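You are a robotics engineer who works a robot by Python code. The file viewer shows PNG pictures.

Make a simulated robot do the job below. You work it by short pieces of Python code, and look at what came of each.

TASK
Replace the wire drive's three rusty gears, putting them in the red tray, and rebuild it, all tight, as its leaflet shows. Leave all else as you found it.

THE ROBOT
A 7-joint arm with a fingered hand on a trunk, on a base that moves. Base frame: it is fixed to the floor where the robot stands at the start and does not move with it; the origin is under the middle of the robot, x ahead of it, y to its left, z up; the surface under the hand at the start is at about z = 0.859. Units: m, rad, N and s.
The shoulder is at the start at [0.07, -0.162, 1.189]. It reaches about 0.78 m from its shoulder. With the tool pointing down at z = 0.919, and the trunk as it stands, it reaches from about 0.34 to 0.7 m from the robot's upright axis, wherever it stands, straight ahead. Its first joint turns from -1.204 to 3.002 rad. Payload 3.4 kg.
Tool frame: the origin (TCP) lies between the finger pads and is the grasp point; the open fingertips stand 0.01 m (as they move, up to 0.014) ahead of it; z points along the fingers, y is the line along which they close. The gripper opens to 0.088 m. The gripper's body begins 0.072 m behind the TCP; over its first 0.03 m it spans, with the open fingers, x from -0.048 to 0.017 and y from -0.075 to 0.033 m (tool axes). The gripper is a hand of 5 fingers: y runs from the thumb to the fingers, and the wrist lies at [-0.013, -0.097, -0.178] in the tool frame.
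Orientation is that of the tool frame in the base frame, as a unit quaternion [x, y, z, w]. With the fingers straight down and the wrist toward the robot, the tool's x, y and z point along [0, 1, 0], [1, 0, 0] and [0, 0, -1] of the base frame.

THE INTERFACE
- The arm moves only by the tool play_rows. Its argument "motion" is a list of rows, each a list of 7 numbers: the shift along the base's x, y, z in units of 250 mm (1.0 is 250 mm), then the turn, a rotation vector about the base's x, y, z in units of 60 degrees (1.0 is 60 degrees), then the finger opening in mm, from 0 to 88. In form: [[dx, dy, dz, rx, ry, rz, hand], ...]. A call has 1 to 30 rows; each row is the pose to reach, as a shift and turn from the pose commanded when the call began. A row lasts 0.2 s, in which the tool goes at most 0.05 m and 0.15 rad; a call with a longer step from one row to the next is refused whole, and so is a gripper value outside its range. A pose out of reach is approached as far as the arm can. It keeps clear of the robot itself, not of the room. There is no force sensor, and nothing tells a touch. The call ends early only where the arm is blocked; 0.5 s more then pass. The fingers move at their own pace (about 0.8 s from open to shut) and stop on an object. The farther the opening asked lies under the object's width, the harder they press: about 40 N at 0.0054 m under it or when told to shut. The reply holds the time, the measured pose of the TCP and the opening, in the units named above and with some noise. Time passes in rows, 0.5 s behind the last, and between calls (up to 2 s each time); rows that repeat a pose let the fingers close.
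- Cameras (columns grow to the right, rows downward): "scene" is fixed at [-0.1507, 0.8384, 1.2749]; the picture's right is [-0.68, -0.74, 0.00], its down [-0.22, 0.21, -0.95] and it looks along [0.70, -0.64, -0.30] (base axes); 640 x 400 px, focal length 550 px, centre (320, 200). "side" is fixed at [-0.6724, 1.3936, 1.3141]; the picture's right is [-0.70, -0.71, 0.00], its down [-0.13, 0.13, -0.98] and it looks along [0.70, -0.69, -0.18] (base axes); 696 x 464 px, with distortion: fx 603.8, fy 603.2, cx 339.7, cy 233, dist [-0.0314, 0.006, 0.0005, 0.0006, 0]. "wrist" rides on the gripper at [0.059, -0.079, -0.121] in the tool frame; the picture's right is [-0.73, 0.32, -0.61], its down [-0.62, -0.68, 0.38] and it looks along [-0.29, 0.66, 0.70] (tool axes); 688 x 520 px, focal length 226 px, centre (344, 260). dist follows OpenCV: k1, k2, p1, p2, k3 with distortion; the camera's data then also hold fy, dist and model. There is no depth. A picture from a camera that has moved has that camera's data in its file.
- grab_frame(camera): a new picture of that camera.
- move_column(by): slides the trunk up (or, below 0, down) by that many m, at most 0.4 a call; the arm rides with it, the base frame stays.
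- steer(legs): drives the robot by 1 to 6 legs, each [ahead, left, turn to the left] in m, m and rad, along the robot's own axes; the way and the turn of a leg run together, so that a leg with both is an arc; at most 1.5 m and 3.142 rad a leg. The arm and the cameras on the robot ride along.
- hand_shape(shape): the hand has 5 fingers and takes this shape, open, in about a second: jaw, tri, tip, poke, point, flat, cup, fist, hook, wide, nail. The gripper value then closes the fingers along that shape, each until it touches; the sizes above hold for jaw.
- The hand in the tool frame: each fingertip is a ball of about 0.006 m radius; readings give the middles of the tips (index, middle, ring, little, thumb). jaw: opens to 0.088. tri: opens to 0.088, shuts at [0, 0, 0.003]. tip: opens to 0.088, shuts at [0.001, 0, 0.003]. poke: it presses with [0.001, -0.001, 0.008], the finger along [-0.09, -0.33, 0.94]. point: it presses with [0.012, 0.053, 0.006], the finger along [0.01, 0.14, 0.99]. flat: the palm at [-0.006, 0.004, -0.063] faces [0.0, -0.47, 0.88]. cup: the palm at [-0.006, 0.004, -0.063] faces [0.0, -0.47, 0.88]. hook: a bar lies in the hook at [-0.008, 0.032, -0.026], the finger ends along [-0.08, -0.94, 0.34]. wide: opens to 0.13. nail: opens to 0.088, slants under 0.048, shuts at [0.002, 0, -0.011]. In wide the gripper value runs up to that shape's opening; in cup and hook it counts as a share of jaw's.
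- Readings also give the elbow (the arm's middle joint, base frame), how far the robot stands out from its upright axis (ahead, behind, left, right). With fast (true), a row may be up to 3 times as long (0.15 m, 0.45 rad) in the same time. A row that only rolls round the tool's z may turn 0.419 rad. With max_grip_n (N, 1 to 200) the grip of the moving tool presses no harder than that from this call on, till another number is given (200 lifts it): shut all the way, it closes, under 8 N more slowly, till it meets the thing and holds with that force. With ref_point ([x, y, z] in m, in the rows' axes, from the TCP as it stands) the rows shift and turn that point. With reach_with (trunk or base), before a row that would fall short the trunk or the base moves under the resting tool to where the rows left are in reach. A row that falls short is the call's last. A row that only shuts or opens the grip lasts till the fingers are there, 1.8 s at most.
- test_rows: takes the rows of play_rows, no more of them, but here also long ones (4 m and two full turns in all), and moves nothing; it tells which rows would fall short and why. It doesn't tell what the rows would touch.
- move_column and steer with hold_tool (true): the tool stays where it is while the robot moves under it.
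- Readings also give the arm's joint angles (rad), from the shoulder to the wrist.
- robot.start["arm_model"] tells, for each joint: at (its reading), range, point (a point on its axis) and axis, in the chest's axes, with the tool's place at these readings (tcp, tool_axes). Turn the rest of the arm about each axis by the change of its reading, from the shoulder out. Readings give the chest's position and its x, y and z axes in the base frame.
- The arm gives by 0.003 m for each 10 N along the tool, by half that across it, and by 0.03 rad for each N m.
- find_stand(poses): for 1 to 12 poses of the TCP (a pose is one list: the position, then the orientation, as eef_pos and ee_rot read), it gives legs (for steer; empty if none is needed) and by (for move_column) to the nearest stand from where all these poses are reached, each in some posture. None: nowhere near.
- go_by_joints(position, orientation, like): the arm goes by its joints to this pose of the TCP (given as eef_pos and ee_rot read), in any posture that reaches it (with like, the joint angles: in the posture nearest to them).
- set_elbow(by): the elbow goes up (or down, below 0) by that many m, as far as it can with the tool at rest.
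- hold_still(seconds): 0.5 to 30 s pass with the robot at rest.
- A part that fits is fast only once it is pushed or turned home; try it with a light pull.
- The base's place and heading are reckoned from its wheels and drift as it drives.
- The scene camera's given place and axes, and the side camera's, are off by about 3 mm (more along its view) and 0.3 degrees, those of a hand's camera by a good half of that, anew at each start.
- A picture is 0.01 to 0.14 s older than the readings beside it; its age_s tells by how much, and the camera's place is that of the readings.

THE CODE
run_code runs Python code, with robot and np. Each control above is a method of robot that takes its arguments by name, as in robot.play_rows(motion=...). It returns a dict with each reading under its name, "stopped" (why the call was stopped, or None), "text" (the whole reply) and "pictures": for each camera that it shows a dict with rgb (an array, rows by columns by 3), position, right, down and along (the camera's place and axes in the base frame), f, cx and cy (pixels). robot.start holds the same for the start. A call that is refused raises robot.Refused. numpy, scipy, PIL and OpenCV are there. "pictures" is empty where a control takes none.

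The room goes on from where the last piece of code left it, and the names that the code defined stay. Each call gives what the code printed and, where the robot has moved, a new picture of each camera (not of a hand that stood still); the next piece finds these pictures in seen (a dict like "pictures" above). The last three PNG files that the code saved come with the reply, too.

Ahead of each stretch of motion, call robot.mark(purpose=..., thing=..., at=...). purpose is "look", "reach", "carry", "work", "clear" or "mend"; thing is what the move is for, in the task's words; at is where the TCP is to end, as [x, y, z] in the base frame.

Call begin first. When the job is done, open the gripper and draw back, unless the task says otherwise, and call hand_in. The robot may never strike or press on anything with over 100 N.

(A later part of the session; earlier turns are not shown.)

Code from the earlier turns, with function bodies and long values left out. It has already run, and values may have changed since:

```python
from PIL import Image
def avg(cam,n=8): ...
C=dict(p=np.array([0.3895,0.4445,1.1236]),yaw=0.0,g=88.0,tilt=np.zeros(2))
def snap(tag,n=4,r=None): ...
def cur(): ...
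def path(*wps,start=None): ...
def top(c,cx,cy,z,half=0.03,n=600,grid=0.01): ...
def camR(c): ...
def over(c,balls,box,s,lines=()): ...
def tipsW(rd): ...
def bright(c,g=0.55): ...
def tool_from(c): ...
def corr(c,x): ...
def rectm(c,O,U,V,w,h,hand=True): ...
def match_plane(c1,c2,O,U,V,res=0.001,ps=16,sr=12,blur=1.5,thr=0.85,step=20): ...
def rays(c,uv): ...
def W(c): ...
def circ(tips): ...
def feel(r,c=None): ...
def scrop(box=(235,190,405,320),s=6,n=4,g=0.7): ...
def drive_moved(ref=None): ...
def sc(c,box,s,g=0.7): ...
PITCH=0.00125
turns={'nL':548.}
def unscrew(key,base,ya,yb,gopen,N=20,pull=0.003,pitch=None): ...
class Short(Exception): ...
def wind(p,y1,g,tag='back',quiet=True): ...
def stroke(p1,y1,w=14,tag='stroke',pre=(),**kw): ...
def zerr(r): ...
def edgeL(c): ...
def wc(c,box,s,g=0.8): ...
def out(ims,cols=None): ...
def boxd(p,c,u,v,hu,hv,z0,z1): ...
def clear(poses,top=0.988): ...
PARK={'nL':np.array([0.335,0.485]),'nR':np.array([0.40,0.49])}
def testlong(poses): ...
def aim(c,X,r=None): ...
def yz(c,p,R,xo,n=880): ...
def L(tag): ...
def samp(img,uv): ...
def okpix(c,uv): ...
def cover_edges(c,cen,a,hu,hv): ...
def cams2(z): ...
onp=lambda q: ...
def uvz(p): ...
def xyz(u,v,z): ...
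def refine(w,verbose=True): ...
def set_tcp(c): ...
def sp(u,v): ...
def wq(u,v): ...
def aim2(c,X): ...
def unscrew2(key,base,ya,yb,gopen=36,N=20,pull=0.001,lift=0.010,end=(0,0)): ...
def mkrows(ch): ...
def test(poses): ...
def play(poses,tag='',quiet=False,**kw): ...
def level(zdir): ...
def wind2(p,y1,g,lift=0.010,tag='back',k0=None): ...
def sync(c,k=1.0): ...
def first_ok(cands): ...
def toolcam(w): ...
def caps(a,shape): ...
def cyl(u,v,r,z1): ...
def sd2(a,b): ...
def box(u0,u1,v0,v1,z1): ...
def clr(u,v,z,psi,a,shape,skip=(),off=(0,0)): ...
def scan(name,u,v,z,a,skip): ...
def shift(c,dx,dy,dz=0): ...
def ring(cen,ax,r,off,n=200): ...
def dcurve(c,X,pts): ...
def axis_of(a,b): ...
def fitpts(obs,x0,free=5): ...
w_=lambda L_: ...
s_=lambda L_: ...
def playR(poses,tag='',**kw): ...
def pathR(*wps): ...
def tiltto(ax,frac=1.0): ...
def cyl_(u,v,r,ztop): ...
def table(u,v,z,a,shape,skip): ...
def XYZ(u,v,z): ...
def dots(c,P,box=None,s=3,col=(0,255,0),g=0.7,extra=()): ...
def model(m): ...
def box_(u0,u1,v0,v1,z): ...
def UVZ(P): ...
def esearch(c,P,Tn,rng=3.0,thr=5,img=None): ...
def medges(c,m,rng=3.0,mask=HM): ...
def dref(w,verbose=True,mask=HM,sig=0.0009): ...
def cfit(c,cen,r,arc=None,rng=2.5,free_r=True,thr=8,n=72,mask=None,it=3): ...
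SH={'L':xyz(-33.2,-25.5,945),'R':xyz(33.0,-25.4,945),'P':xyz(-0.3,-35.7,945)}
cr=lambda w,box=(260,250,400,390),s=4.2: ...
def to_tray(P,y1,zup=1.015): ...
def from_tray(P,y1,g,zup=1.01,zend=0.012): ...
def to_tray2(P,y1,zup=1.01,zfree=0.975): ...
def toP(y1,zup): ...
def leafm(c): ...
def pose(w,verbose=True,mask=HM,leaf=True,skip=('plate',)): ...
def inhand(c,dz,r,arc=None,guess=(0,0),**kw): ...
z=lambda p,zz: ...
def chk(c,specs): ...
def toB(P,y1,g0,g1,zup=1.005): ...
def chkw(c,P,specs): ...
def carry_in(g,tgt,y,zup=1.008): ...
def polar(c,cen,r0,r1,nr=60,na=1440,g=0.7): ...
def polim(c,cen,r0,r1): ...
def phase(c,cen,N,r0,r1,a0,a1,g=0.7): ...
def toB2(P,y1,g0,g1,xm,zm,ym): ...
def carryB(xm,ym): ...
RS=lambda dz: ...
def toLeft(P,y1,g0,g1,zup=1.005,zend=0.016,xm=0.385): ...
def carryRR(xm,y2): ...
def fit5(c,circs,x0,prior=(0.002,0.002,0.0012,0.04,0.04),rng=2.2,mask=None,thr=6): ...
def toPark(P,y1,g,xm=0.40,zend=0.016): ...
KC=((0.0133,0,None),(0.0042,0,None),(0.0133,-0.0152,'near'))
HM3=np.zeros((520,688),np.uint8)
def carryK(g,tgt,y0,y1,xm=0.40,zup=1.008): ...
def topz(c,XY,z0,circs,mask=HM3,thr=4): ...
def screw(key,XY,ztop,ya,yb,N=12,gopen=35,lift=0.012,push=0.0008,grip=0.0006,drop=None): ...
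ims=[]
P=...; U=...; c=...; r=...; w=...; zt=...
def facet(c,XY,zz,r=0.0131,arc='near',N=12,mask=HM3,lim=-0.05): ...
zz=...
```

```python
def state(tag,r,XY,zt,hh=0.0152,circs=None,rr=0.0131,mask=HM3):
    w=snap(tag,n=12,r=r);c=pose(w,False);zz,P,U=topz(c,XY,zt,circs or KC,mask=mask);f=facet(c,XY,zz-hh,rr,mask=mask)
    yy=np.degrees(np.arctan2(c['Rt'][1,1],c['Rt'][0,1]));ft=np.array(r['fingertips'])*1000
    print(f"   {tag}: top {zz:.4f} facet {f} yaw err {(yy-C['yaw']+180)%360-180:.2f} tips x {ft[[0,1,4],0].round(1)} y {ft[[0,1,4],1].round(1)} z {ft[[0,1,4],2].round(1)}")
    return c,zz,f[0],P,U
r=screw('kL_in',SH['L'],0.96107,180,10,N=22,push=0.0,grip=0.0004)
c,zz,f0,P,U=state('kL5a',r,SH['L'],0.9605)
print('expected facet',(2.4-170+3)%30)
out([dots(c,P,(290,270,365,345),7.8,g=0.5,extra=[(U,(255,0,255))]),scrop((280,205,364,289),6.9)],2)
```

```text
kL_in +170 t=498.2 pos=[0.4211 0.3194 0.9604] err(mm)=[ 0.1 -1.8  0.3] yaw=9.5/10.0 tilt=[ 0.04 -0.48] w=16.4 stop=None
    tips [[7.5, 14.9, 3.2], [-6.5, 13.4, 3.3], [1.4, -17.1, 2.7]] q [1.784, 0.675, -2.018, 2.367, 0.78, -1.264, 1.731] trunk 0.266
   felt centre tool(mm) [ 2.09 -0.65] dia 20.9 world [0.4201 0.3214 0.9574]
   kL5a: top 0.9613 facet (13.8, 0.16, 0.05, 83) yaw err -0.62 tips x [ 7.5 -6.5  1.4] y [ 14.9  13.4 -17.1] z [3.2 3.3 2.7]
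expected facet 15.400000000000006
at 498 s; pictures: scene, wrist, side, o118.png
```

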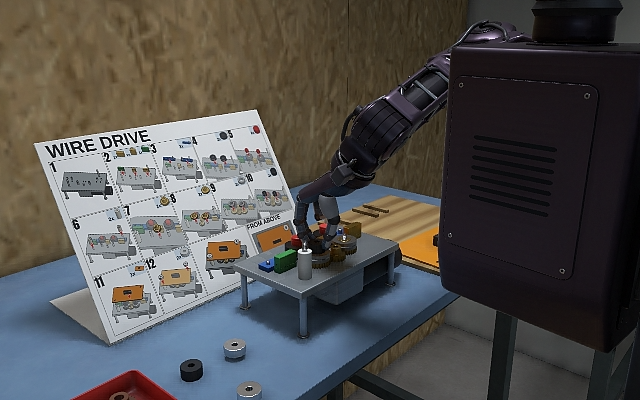

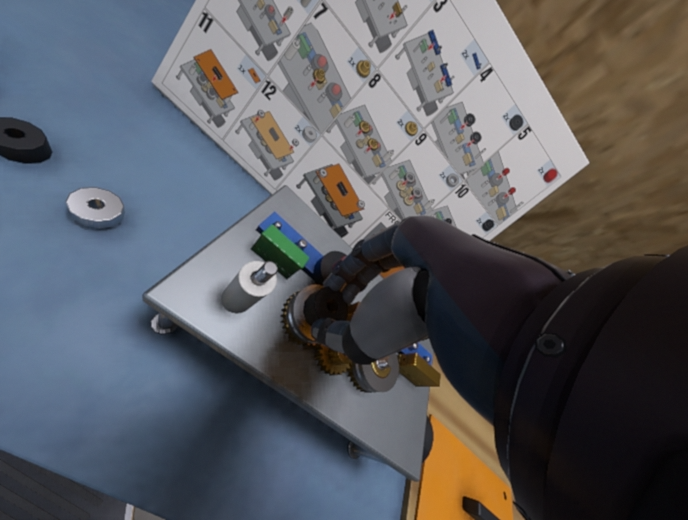

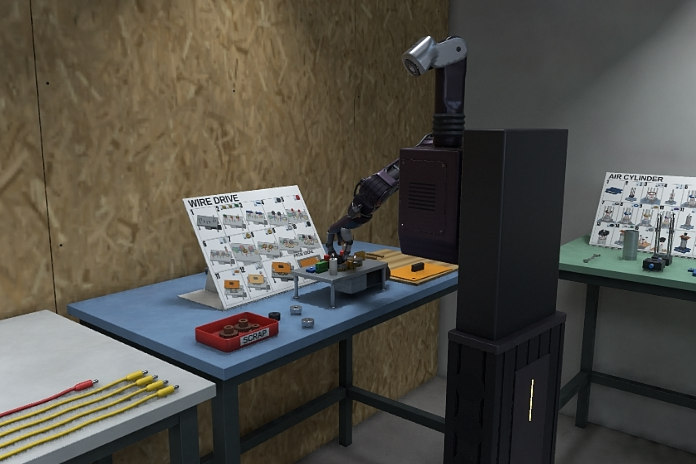

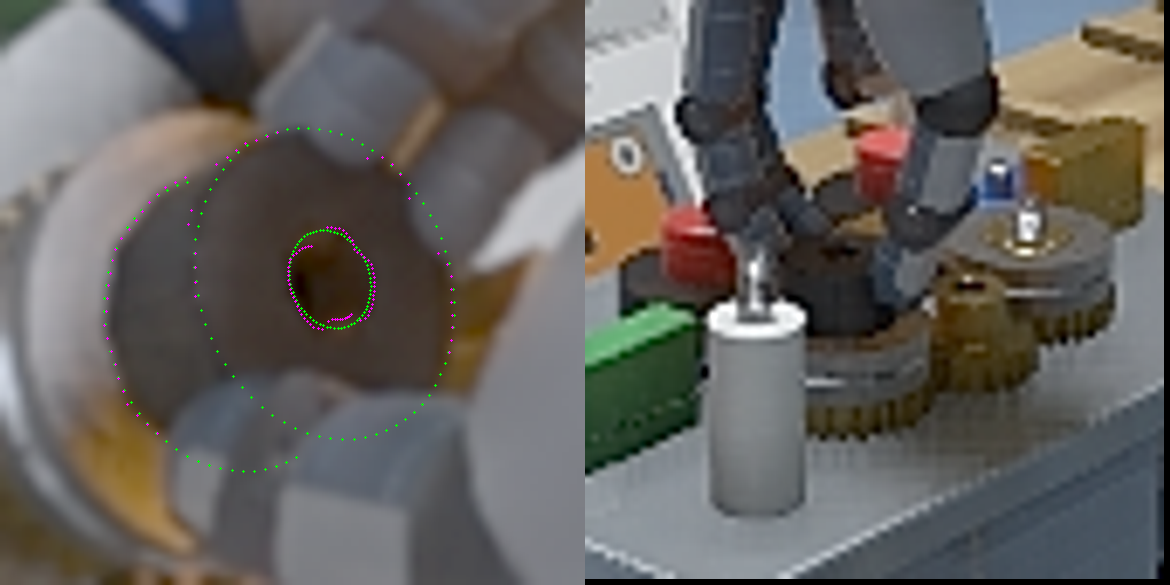

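```python
ims=[]
for y in(-31,-72):
    y0=C['yaw'];r=stroke(C['p']-[0,0,0.00014],y,tag='kL5',max_grip_n=22);turns['kL_in']+=y0-y
    c,zz,f1,P,U=state(f'kL5_{-y}',r,SH['L'],0.9605);lag=(f1-(f0+y-y0)+15)%30-15;print('   lag',round(lag,1));f0=f1
    ims.append(dots(c,P,(290,270,365,345),7.8,g=0.5,extra=[(U,(255,0,255))]))
    if abs(lag)>6: break
out(ims+[scrop((280,205,364,289),6.9)],3)
```

```text
kL5 t=499.3 pos=[0.421  0.3193 0.9604] err(mm)=[ 0.  -1.9  0.5] yaw=-31.6/-31.0 tilt=[-0.18 -0.62] w=16.4 stop=None
    tips [[7.5, 14.9, 3.2], [-7.0, 13.9, 2.8], [1.4, -17.1, 2.7]] q [2.005, 0.286, -2.234, 2.25, 1.15, -1.412, 2.55] trunk 0.266
   kL5_31: top 0.9609 facet (0.5, 0.16, 0.04, 82) yaw err -0.56 tips x [ 7.5 -7.   1.4] y [ 14.9  13.9 -17.1] z [3.2 2.8 2.7]
   lag -2.3
kL5 t=500.3 pos=[0.4185 0.3201 0.9609] err(mm)=[-2.5 -1.1  1.1] yaw=-72.2/-72.0 tilt=[-0.04 -0.47] w=16.6 stop=None
    tips [[7.0, 15.1, 4.7], [-5.9, 13.6, 2.9], [0.6, -16.0, 1.6]] q [2.114, 0.024, -2.363, 1.969, 1.74, -1.333, 2.915] trunk 0.266
   kL5_72: top 0.9600 facet (20.3, 0.12, 0.04, 83) yaw err -0.28 tips x [ 7.  -5.9  0.6] y [ 15.1  13.6 -16. ] z [4.7 2.9 1.6]
   lag 0.8
at 500 s; pictures: scene, wrist, side, o119.png
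```

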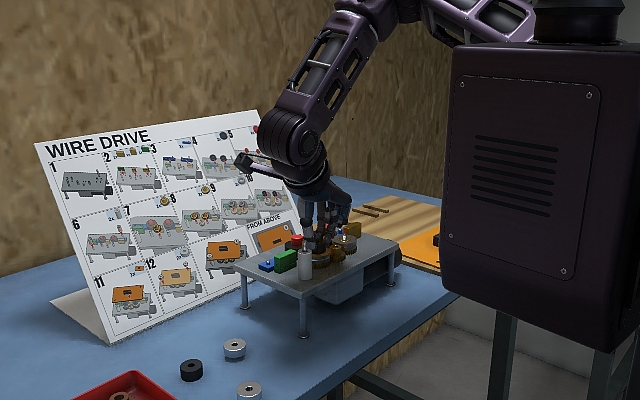

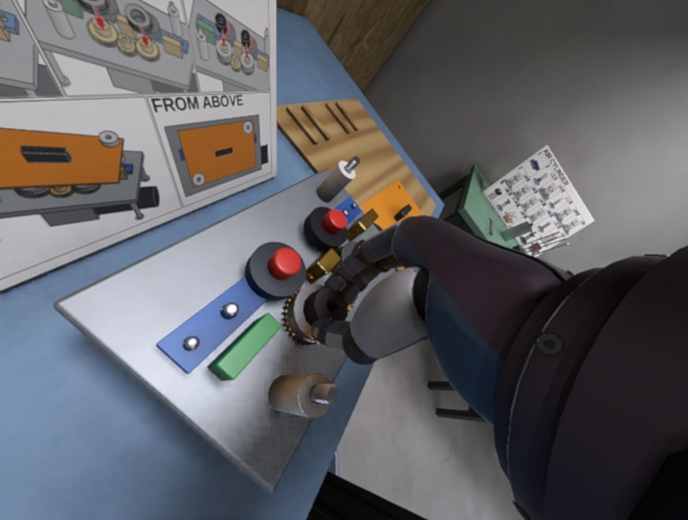

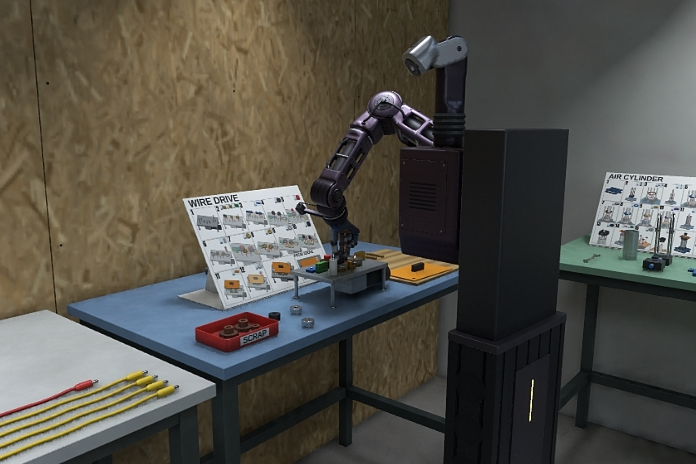

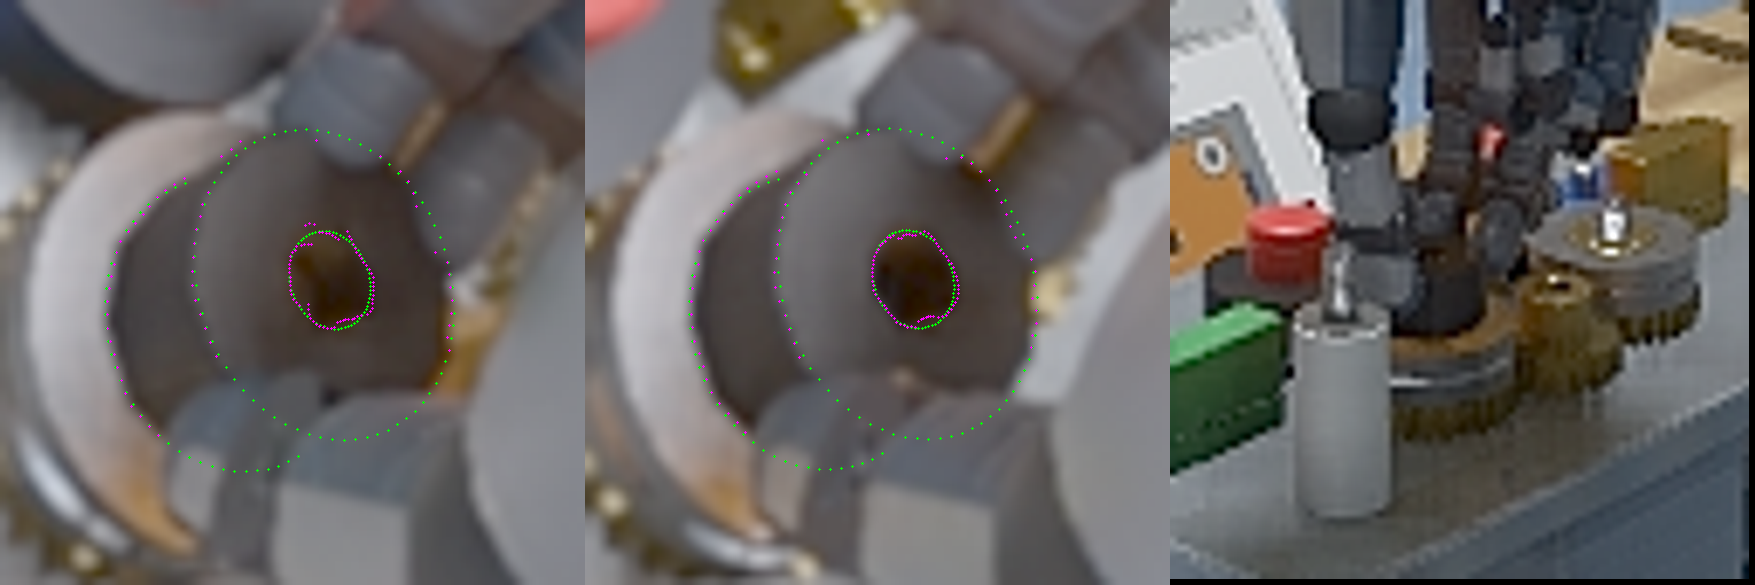

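```python
p=z(SH['L'],0.9600)
wind2(p,92,35,0.012,k0=0)
ims=[];first=True
for y in(51,10,-31,-72):
    y0=C['yaw'];r=stroke(p,y,tag='kL6',pre=[(p,y0,0)] if first else (),max_grip_n=22);turns['kL_in']+=y0-y
    c,zz,f1,P,U=state(f'kL6_{y}',r,SH['L'],0.9603);lag=(f1-(f0+y-y0+(2 if first else 0))+15)%30-15;print('   lag',round(lag,1),turns['kL_in']);f0=f1;first=False
    ims.append(dots(c,P,(290,270,365,345),7.8,g=0.5,extra=[(U,(255,0,255))]))
    if abs(lag)>5: break
out(ims+[scrop((280,205,364,289),6.9)],3)
```

```text
kL6 t=506.1 pos=[0.4202 0.3233 0.9597] err(mm)=[-0.8  2.1 -0.3] yaw=50.8/51.0 tilt=[ 0.46 -0.41] w=15.5 stop=None
    tips [[8.2, 10.8, 2.9], [-4.4, 14.7, 3.0], [-5.2, -17.0, 2.2]] q [1.834, 0.829, -2.096, 2.232, 1.052, -0.661, 0.764] trunk 0.266
   kL6_51: top 0.9609 facet (0.0, 0.11, 0.05, 67) yaw err 0.04 tips x [ 8.2 -4.4 -5.2] y [ 10.8  14.7 -17. ] z [2.9 3.  2.2]
   lag -11.3 1134.0
at 506 s; pictures: scene, wrist, side, o120.png
```

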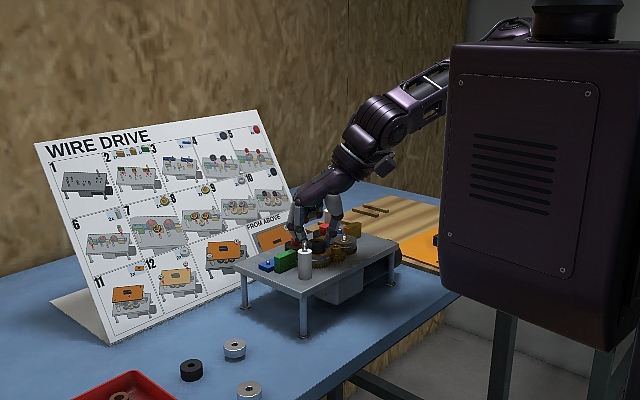

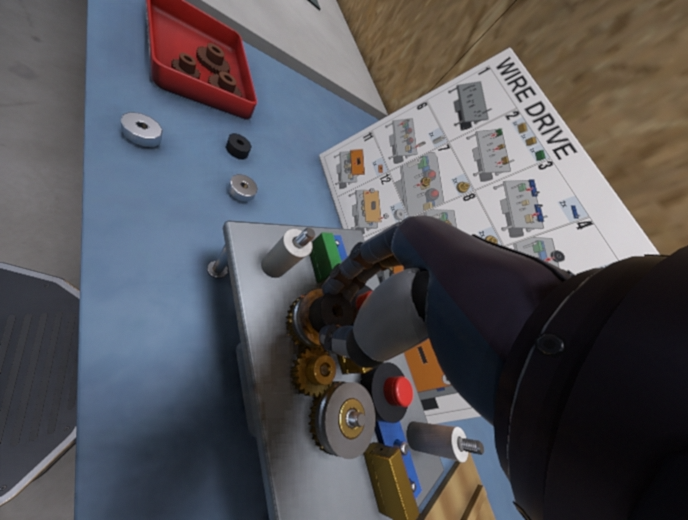

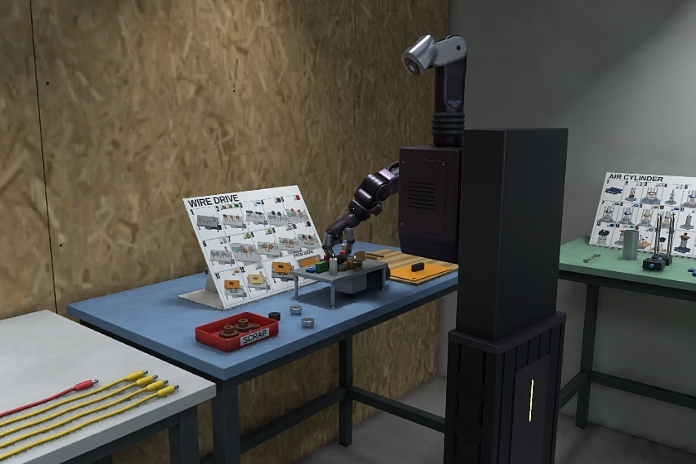

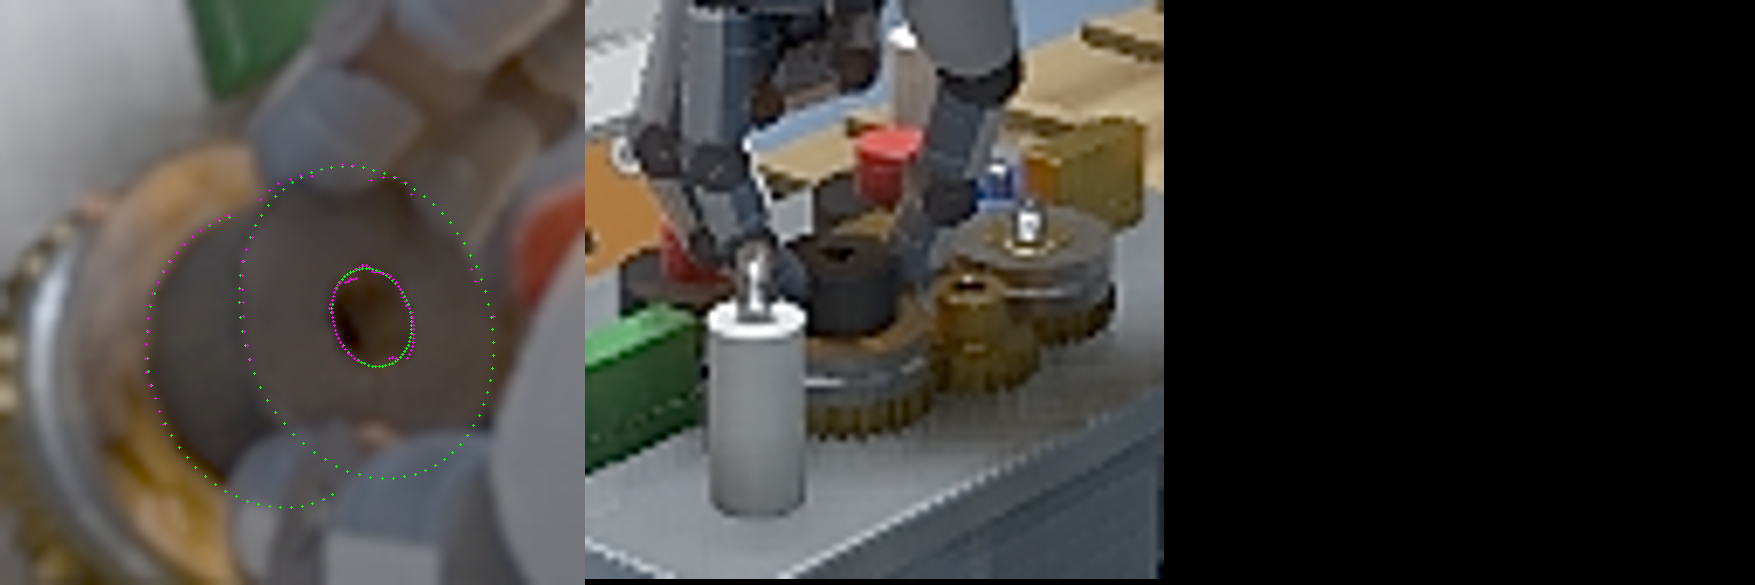

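```python
for t,zz in(('aboveKR',0.9603),('downKR',0.9603),('turnKR1',0.9606),('turnKR2',0.9613),('backKR',0.9613)):
    print(t,L(t)['cmd'][1],facet(pose(L(t),False),SH['R'],zz-0.0152))
print('turnKL1',L('turnKL1')['cmd'][1],facet(pose(L('turnKL1'),False),SH['L'],0.961-0.0152))
r=stroke(p,33,w=9,tag='kL7',max_grip_n=32)
c,zz,f1,P,U=state('kL7',r,SH['L'],0.9603);print('turned',round((f0-f1+15)%30-15,1));f0=f1
out([dots(c,P,(290,270,365,345),7.8,g=0.5,extra=[(U,(255,0,255))]),scrop((280,205,364,289),6.9)],2)
```

```text
aboveKR -80.0 (5.3, 0.11, 0.06, 124)
downKR -75.0 (5.4, 0.14, 0.05, 74)
turnKR1 5.0 (23.1, 0.13, 0.03, 75)
turnKR2 190.0 (19.2, 0.1, 0.05, 84)
backKR -75.0 (24.7, 0.08, 0.05, 81)
turnKL1 117.0 (12.8, 0.12, 0.05, 81)
kL7 t=506.9 pos=[0.4202 0.3234 0.9601] err(mm)=[-0.8  2.2  0.1] yaw=32.9/33.0 tilt=[ 0.23 -0.78] w=10.2 stop=None
    tips [[8.7, 9.5, 2.5], [-8.0, 15.1, 4.2], [-8.3, -15.1, 1.0]] q [1.742, 0.812, -1.984, 2.32, 0.831, -0.948, 1.216] trunk 0.266
   kL7: top 0.9609 facet (26.8, 0.17, 0.05, 66) yaw err -0.00 tips x [ 8.7 -8.  -8.3] y [  9.5  15.1 -15.1] z [2.5 4.2 1. ]
turned 3.2
at 507 s; pictures: scene, wrist, side, o121.png
```

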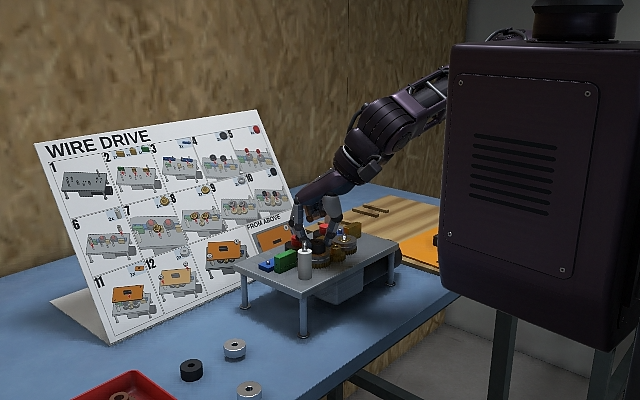

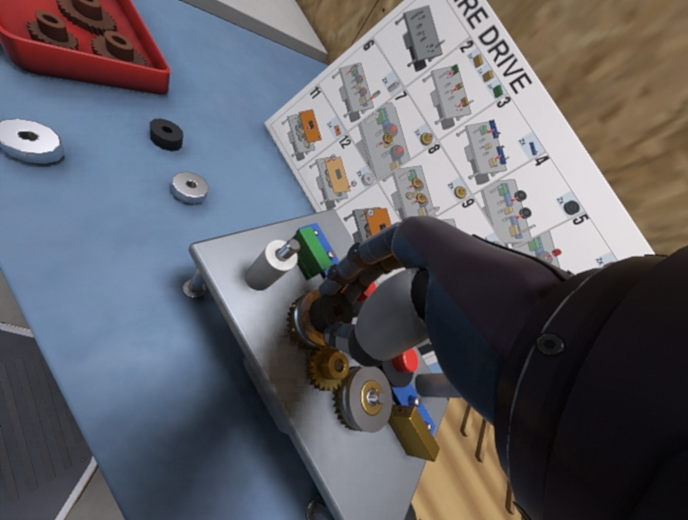

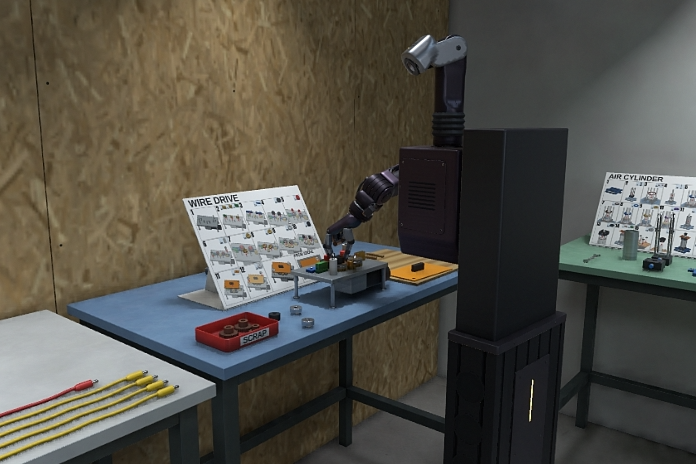

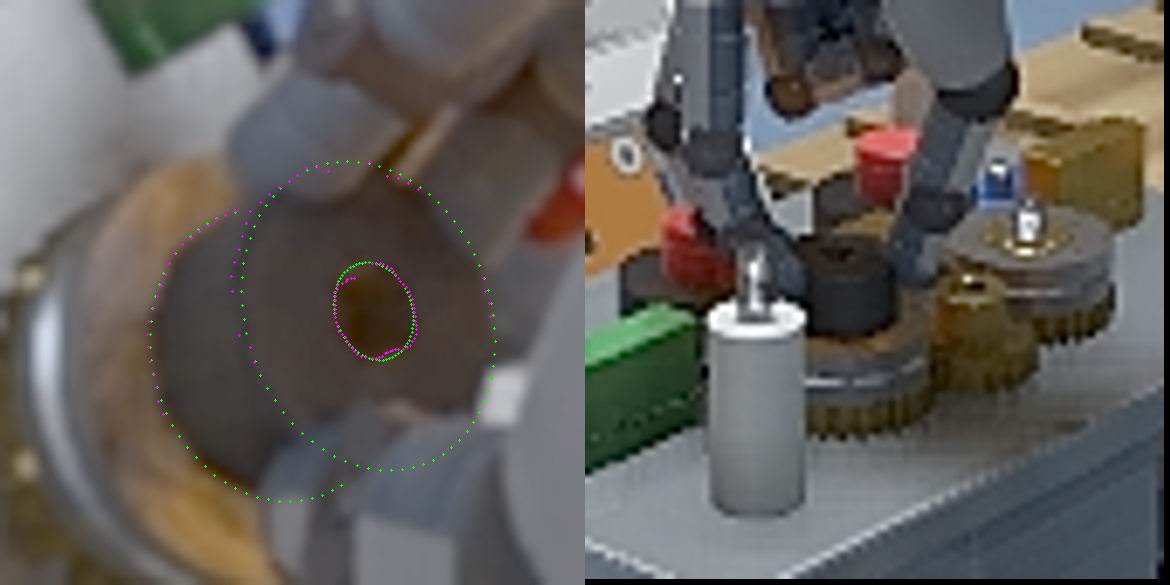

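```python
p0=z(SH['L'],0.9603);KP=z(PARK['kR'],0.865)
def toPark2(p0,y0,g0,P,y1,g,xm=0.41,zend=0.016,zup=1.008):
    return path((p0+[0,0,0.008],y0,g0),(p0+[0,0,0.026],y0,g0),(z(p0+[0,0.015,0],zup),y0,g),([xm,0.43,zup],(y0+y1)/2,g),([P[0]+0.003,P[1]-0.02,0.955],y1,g),(z(P,0.912),y1,g),(P+[0,0,zend+0.012],y1,g),(P+[0,0,zend],y1,g),start=(p0,y0,g0))
ps=first_ok([toPark2(p0,33,35,KP,y,38)+[(KP,y,35)] for y in(33,25)])[:-1]
robot.mark(purpose='clear',thing='left knob',at=(p0+[0,0,0.026]).tolist())
play([(p0,33,35)],'open',quiet=True)
robot.mark(purpose='reach',thing='right knob',at=KP.tolist())
r=play(ps,'above kR');w=snap('aboveKR2',n=12,r=r);c=set_tcp(W(w));print(c['tcp'],r['elbow'])
chkw(c,KP,(('top',0.866,0.0133,None),('hole',0.866,0.004,None),('foot',0.8508,0.0133,'near')))
out([top(bright(c,0.6),*KP[:2],0.866,0.045,700),scrop((280,205,364,289),8.3)],2)
```

```text
path 0 14 {'drive': 0.062, 'tray': 0.034, 'leaf': 0.085}
above kR t=512.1 pos=[0.3992 0.5556 0.881 ] err(mm)=[2.  0.4 0. ] yaw=32.6/33.0 tilt=[ 0.35 -0.32] w=36.2 stop=None
    tips [[6.6, 25.5, 3.5], [-6.8, 24.8, 2.6], [0.5, -25.8, 3.1]] q [1.477, -0.014, -1.939, 1.831, 0.689, -1.157, 1.585] trunk 0.266
[0.3979 0.5556 0.8812] [0.3768, 0.2525, 1.1474]
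   top [0.3967 0.5566 0.866 ] rel [ -1.2    0.96 -15.21] 13.38 69 0.16
   hole [0.3967 0.5565 0.866 ] rel [ -1.27   0.95 -15.21] 4.2 72 0.12
   foot [0.3969 0.5568 0.8508] rel [ -1.05   1.18 -30.41] 13.3 39 0.24
at 512 s; pictures: scene, wrist, side, o122.png
```

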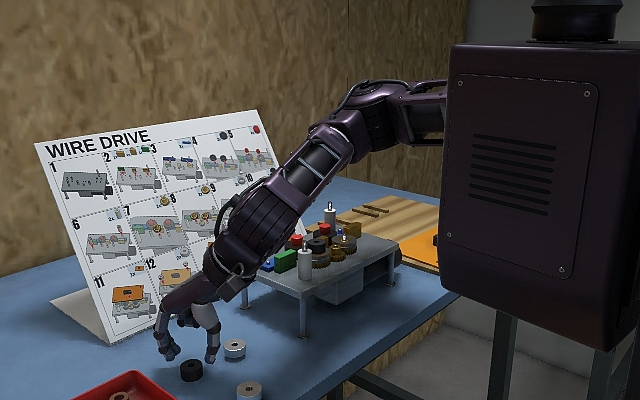

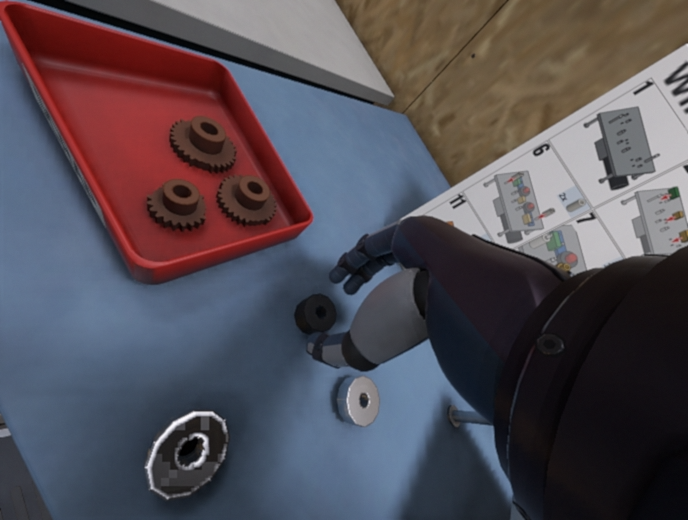

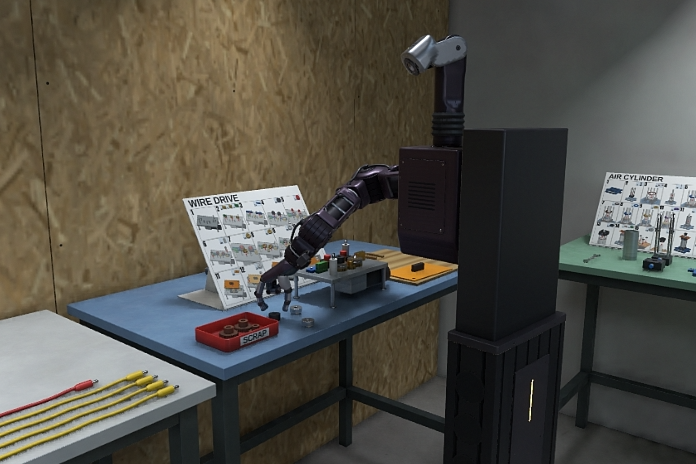

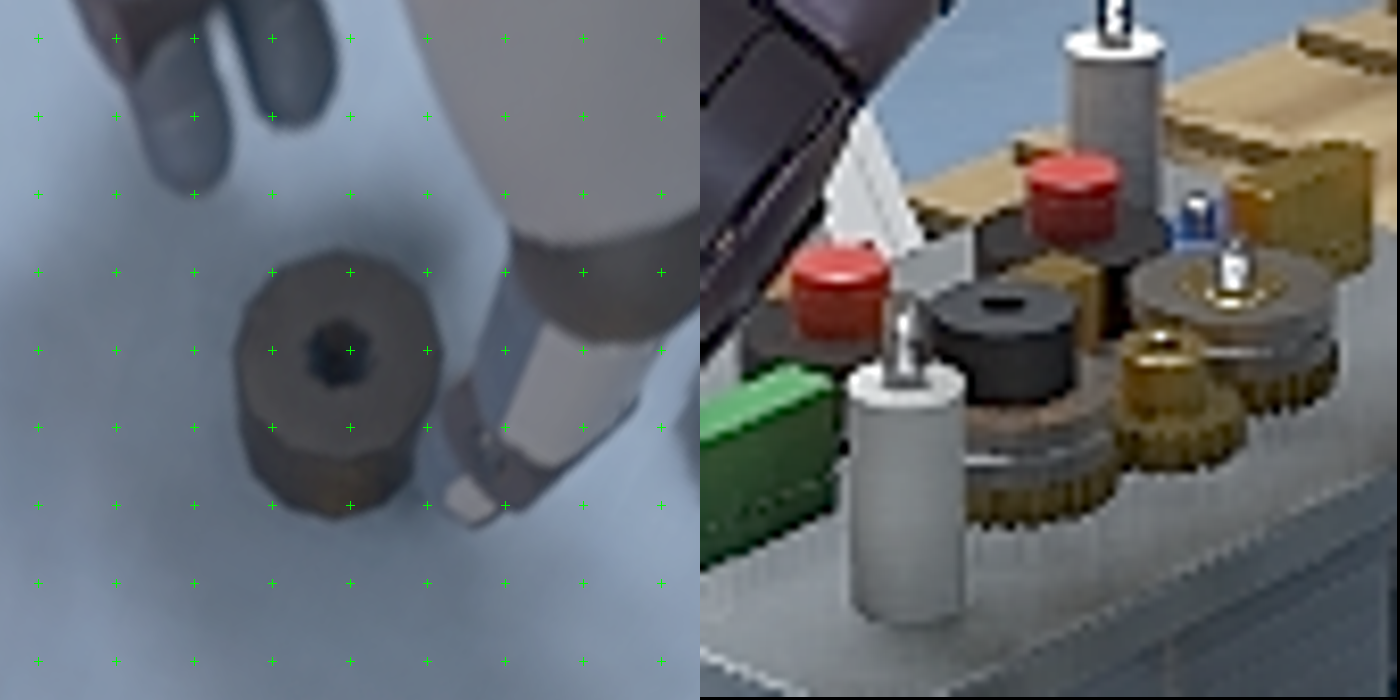

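```python
g=z(KP+[-0.0009,0.0007,0],0.865)
r=play([(g+[0,0,0.007],33,33),(g,33,32),(g,33,0)],'grip kR',max_grip_n=8);feel(r)
w=snap('gripKR2',n=12,r=r);c=set_tcp(W(w));print(c['tcp'])
x,P,U=fit5(c,KC,np.array([0,0,0.0006,0,0]),mask=HM3,thr=4);i1=dots(c,P,(290,270,365,345),7.8,g=0.5,extra=[(U,(255,0,255))])
tgt=z(SH['R'],0.971)
def carryK2(g,tgt,y0,y1,xm=0.425,zup=1.015):
    return path((g+[0,0,0.006],y0,0),(g+[0,0,0.022],y0,0),(z(g+[0.003,-0.004,0],0.925),y0+3,0),([0.41,g[1]-0.05,0.985],y0+(y1-y0)*0.2,0),([xm,0.41,zup],y0+(y1-y0)*0.55,0),(z(tgt+[0,0.04,0],zup-0.008),y1-8,0),(z(tgt+[0,0.005,0],tgt[2]+0.017),y1,0),(tgt+[0,0,0.006],y1,0),(tgt+[0,0,0.002],y1,0),(tgt,y1,0))
if 0.016<r['width']<0.028:
    ps=first_ok([carryK2(g,tgt,33,y1,xm,zu) for y1 in(125,45) for xm,zu in((0.425,1.015),(0.44,1.02))])
    robot.mark(purpose='carry',thing='right knob',at=z(SH['R'],0.964).tolist())
    r=play(ps,'over kR');w2=snap('overKR',n=12,r=r);c2=pose(w2);feel(r,c2);print(r['elbow'])
    x,P,U=fit5(c2,KC,np.array([0,0,0.0003,0,0]),mask=HM3,thr=4)
    chkw(c2,SH['R'],(('roll',0.945,0.0201,None),));chkw(c2,SH['P'],(('P bore',0.945,0.0042,None),));chkw(c2,SH['L'],(('knob L hole',0.9603,0.0042,None),('knob L',0.9603,0.0133,None)))
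    out([i1,dots(c2,P,(290,270,365,345),7.8,g=0.5,extra=[(U,(255,0,255))]),scrop((300,205,384,289),6.9)],3)
```

```text
grip kR t=514.3 pos=[0.3971 0.5568 0.8648] err(mm)=[ 0.8  0.9 -0.2] yaw=32.6/33.0 tilt=[ 0.35 -0.32] w=19.7 stop=None
    tips [[7.4, 15.3, 3.8], [-7.8, 15.4, 3.0], [0.4, -18.2, 2.9]] q [1.436, -0.023, -1.96, 1.805, 0.649, -1.148, 1.592] trunk 0.266
   felt centre tool(mm) [-0.3  -0.57] dia 23.3 world [0.3968 0.5563 0.8616]
[0.3969 0.5562 0.8659]
   fit5 [-0.88 -1.43  0.59] lean deg [-0.9 -1.2] 127 0.18
path 0 18 {'drive': 0.006, 'tray': 0.186, 'leaf': 0.154}
over kR t=519.1 pos=[0.4294 0.2563 0.9708] err(mm)=[ 1.7  1.  -0.2] yaw=124.9/125.0 tilt=[0.01 0.36] w=20.7 stop=None
    tips [[6.7, 15.5, 3.2], [-7.8, 15.4, 3.0], [-0.5, -18.0, 2.1]] q [1.552, 0.817, -1.705, 1.66, 2.187, -1.314, -1.468] trunk 0.266
   pose 17 74 0.25 [-1.5 -1.3 -0.5  2.5 -1.1 -1. ] tcp [0.4288 0.2563 0.9712] cmd err [1.1 1.  0.2]
   felt centre tool(mm) [-0.44 -0.49] dia 23.0 world [0.4274 0.2588 0.9688]
[0.3004, 0.0135, 1.1893]
   fit5 [ 0.65  0.72 -1.33] lean deg [-3.2  1. ] 125 0.28
   roll [0.4272 0.2559 0.945 ] rel [ -1.64  -0.44 -26.22] 20.25 54 0.19
   P bore [0.4107 0.2867 0.945 ] rel [-18.07  30.4  -26.22] 7.1 55 0.25
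   knob L hole [0.4206 0.3219 0.9603] rel [ -8.15  65.53 -10.92] 4.54 60 0.1
   knob L [0.4193 0.3213 0.9603] rel [ -9.46  64.93 -10.92] 14.19 34 0.24
at 519 s; pictures: scene, wrist, side, o123.png
```

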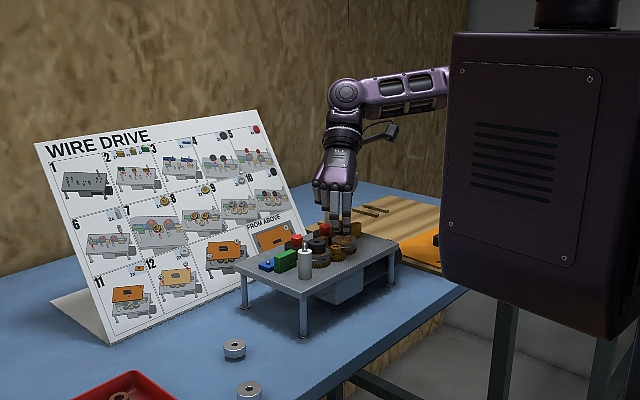

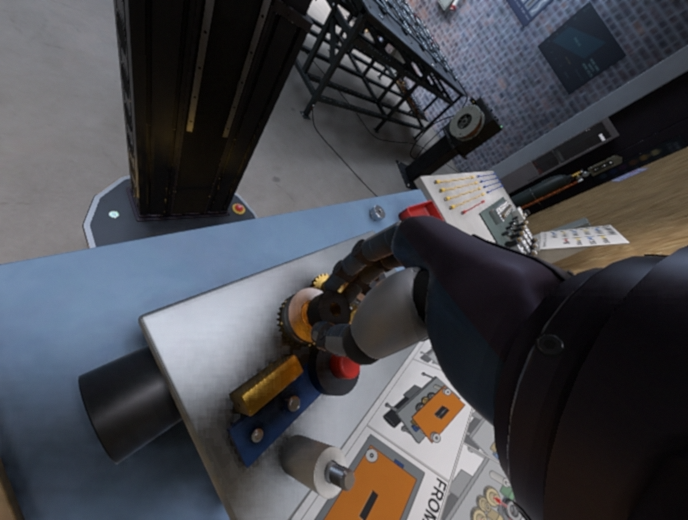

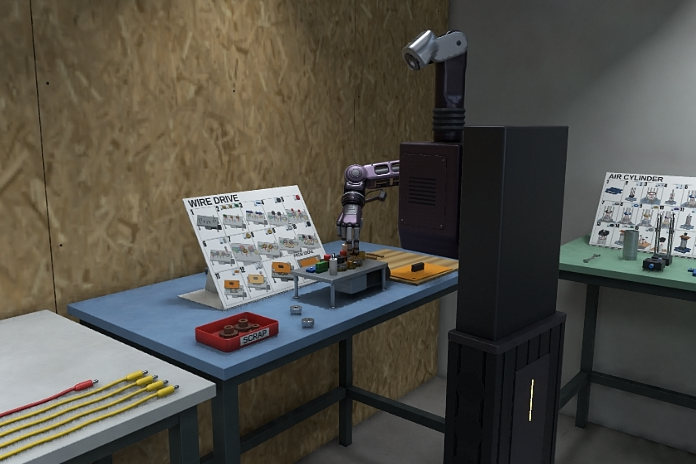

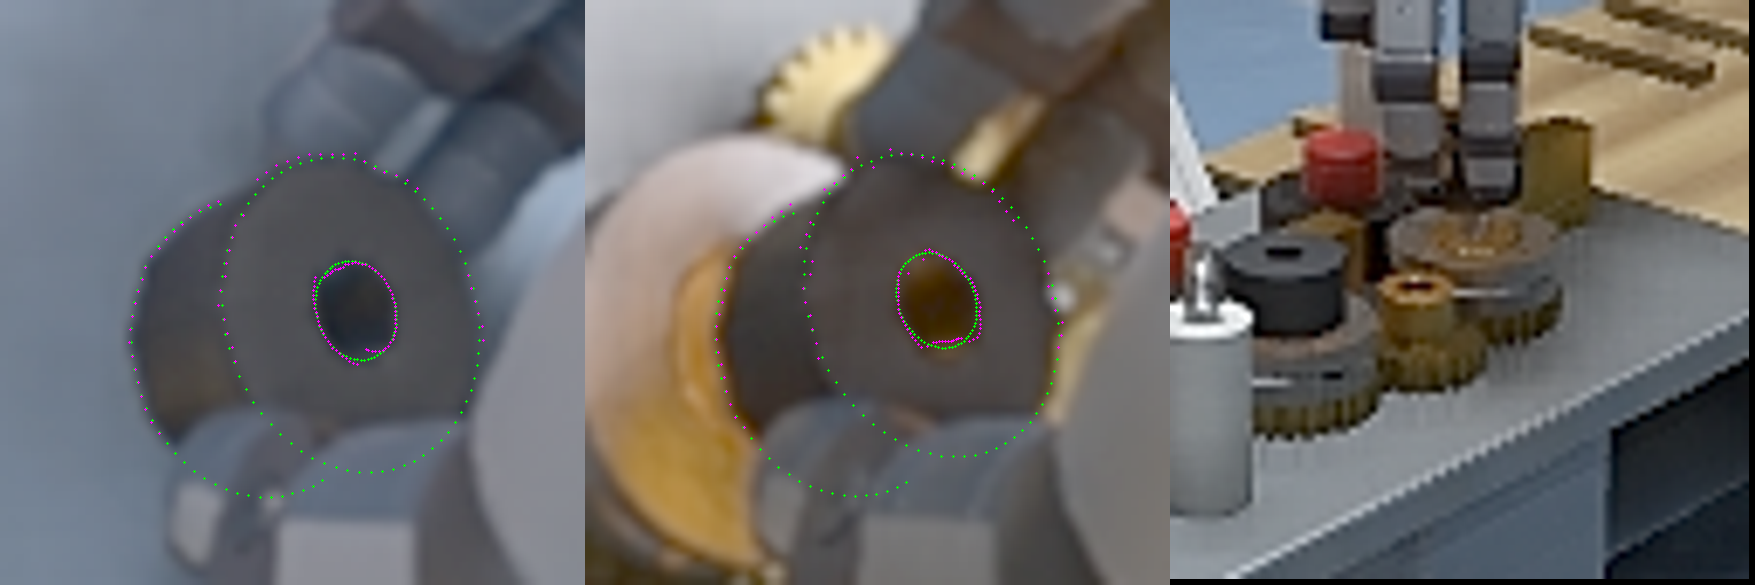

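```python
print(r['text'])
print(L('gripKR2')['read'])
f=robot.grab_frame(camera='scene');print(f['text'][:900])
try: print(drive_moved())
except Exception as e: print(e)
Image.fromarray(avg('side')['rgb']).resize((1392,928),Image.BICUBIC).save('side_now.png')
```

```text
time: 519.1
eef_pos: [0.4294, 0.2563, 0.9708]
ee_rot: [-0.3, 0.954, -0.003, -0.001]
width: 0.0207
shape: tri
fingertips: [[0.0067, 0.0155, 0.0032], [-0.0078, 0.0154, 0.003], [-0.0207, -0.0043, -0.055], [-0.0314, -0.0047, -0.0592], [-0.0005, -0.018, 0.0021]]
joint angles: [1.552, 0.817, -1.705, 1.66, 2.187, -1.314, -1.468]
elbow: [0.3004, 0.0135, 1.1893]
joints allow a turn about the tool's z of: [4.014, -0.873]
trunk travel left (down, up): [-0.674, 0.266]
robot x, y, heading: [-0.0012, 0.3815, 0.002]
stands out: [0.554, 0.261, 0.261, 0.438]
chest position: [0.0013, 0.3798, 1.1973]
chest axes: [[1.0, -0.0012, -0.0009], [0.0012, 1.0, 0.0016], [0.0009, -0.0016, 1.0]]
{'eef_pos': [0.3971, 0.5568, 0.8648], 'ee_rot': [0.48, 0.877, 0.001, -0.004], 'width': 0.0197, 'fingertips': [[0.0074, 0.0153, 0.0038], [-0.0078, 0.0154, 0.003], [-0.021, -0.0059, -0.0511], [-0.0303, -0.0072, -0.0559], [0.0004, -0.0182, 0.0029]], 'joint angles': [1.436, -0.023, -1.96, 1.805, 0.649, -1.148, 1.592], 'time': 514.3}
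taken
   drive shift px [(0.01, 0.04, 0.95), (0.12, -0.12, 0.88), (0.04, 0.04, 0.66), (-0.01, 0.02, 0.97)]
None
at 519 s; pictures: side_now.png
```

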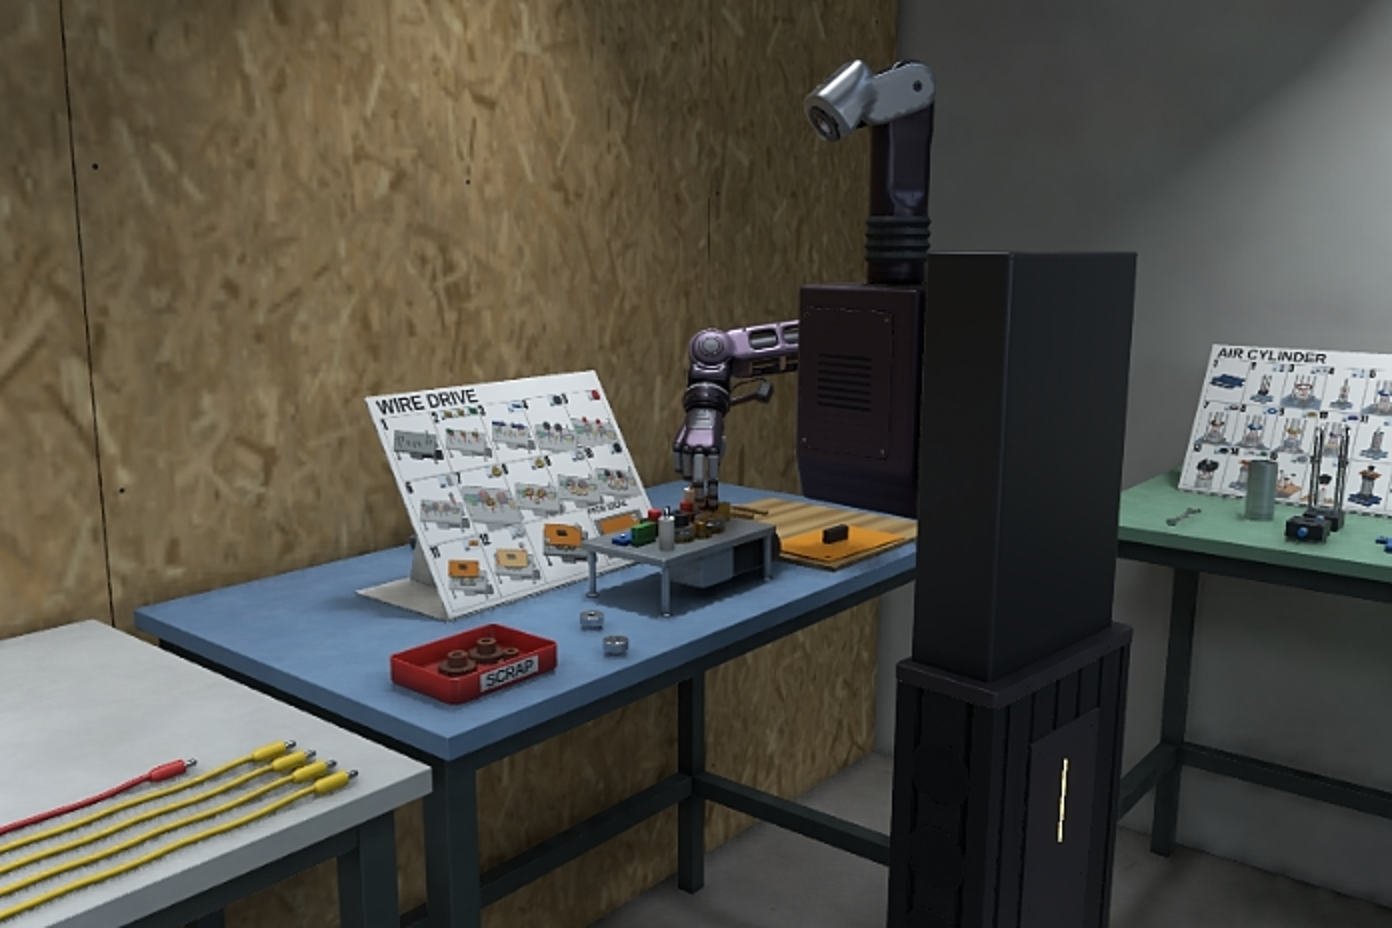

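```python
robot.mark(purpose='work',thing='right knob',at=z(SH['R'],0.960).tolist())
q=C['p']+[-0.0021,-0.0002,0]
ps=[(z(q,0.9705),125,0),(z(q,0.969),125,0),(z(q,0.9675),123,0),(z(q,0.966),117,0),(z(q,0.9648),109,0),(z(q,0.9638),101,0),(z(q,0.963),93,0)]
print(test(ps))
r=play(ps,'enter kR')
w=snap('enterKR',n=12,r=r);c=pose(w);feel(r,c)
x,P,U=fit5(c,KC,np.array([0.0005,0,0.0005,0,0]),mask=HM3,thr=4);print('knob top',c['tcp']+x[:3]);chkw(c,SH['R'],(('roll',0.945,0.0201,None),))
print(topz(c,SH['R'],0.965,KC)[0])
out([dots(c,P,(290,270,365,345),7.8,g=0.5,extra=[(U,(255,0,255))]),scrop((300,205,384,289),6.9)],2)
```

```text
None
enter kR t=521.1 pos=[0.4259 0.2568 0.9644] err(mm)=[0.3 1.7 1.4] yaw=92.7/93.0 tilt=[0.23 0.01] w=20.7 stop=None
    tips [[6.7, 15.5, 3.2], [-7.8, 15.4, 3.0], [-2.4, -17.8, 1.9]] q [1.607, 0.981, -1.812, 1.888, 2.04, -0.916, -0.934] trunk 0.257
   pose 0 96 0.15 [ 0.1  1.5 -0.2  0.3 -0.2 -0.6] tcp [0.4263 0.2558 0.9641] cmd err [0.7 0.7 1.1]
   felt centre tool(mm) [-0.44 -0.44] dia 22.9 world [0.4264 0.2587 0.9617]
   fit5 [ 1.32 -0.17 -0.01] lean deg [-0.9  0.3] 129 0.24
knob top [0.4276 0.2557 0.964 ]
   roll [0.4275 0.2555 0.945 ] rel [  1.22  -0.33 -19.06] 20.15 49 0.14
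0.964321751361732
at 521 s; pictures: scene, wrist, side, o124.png
```

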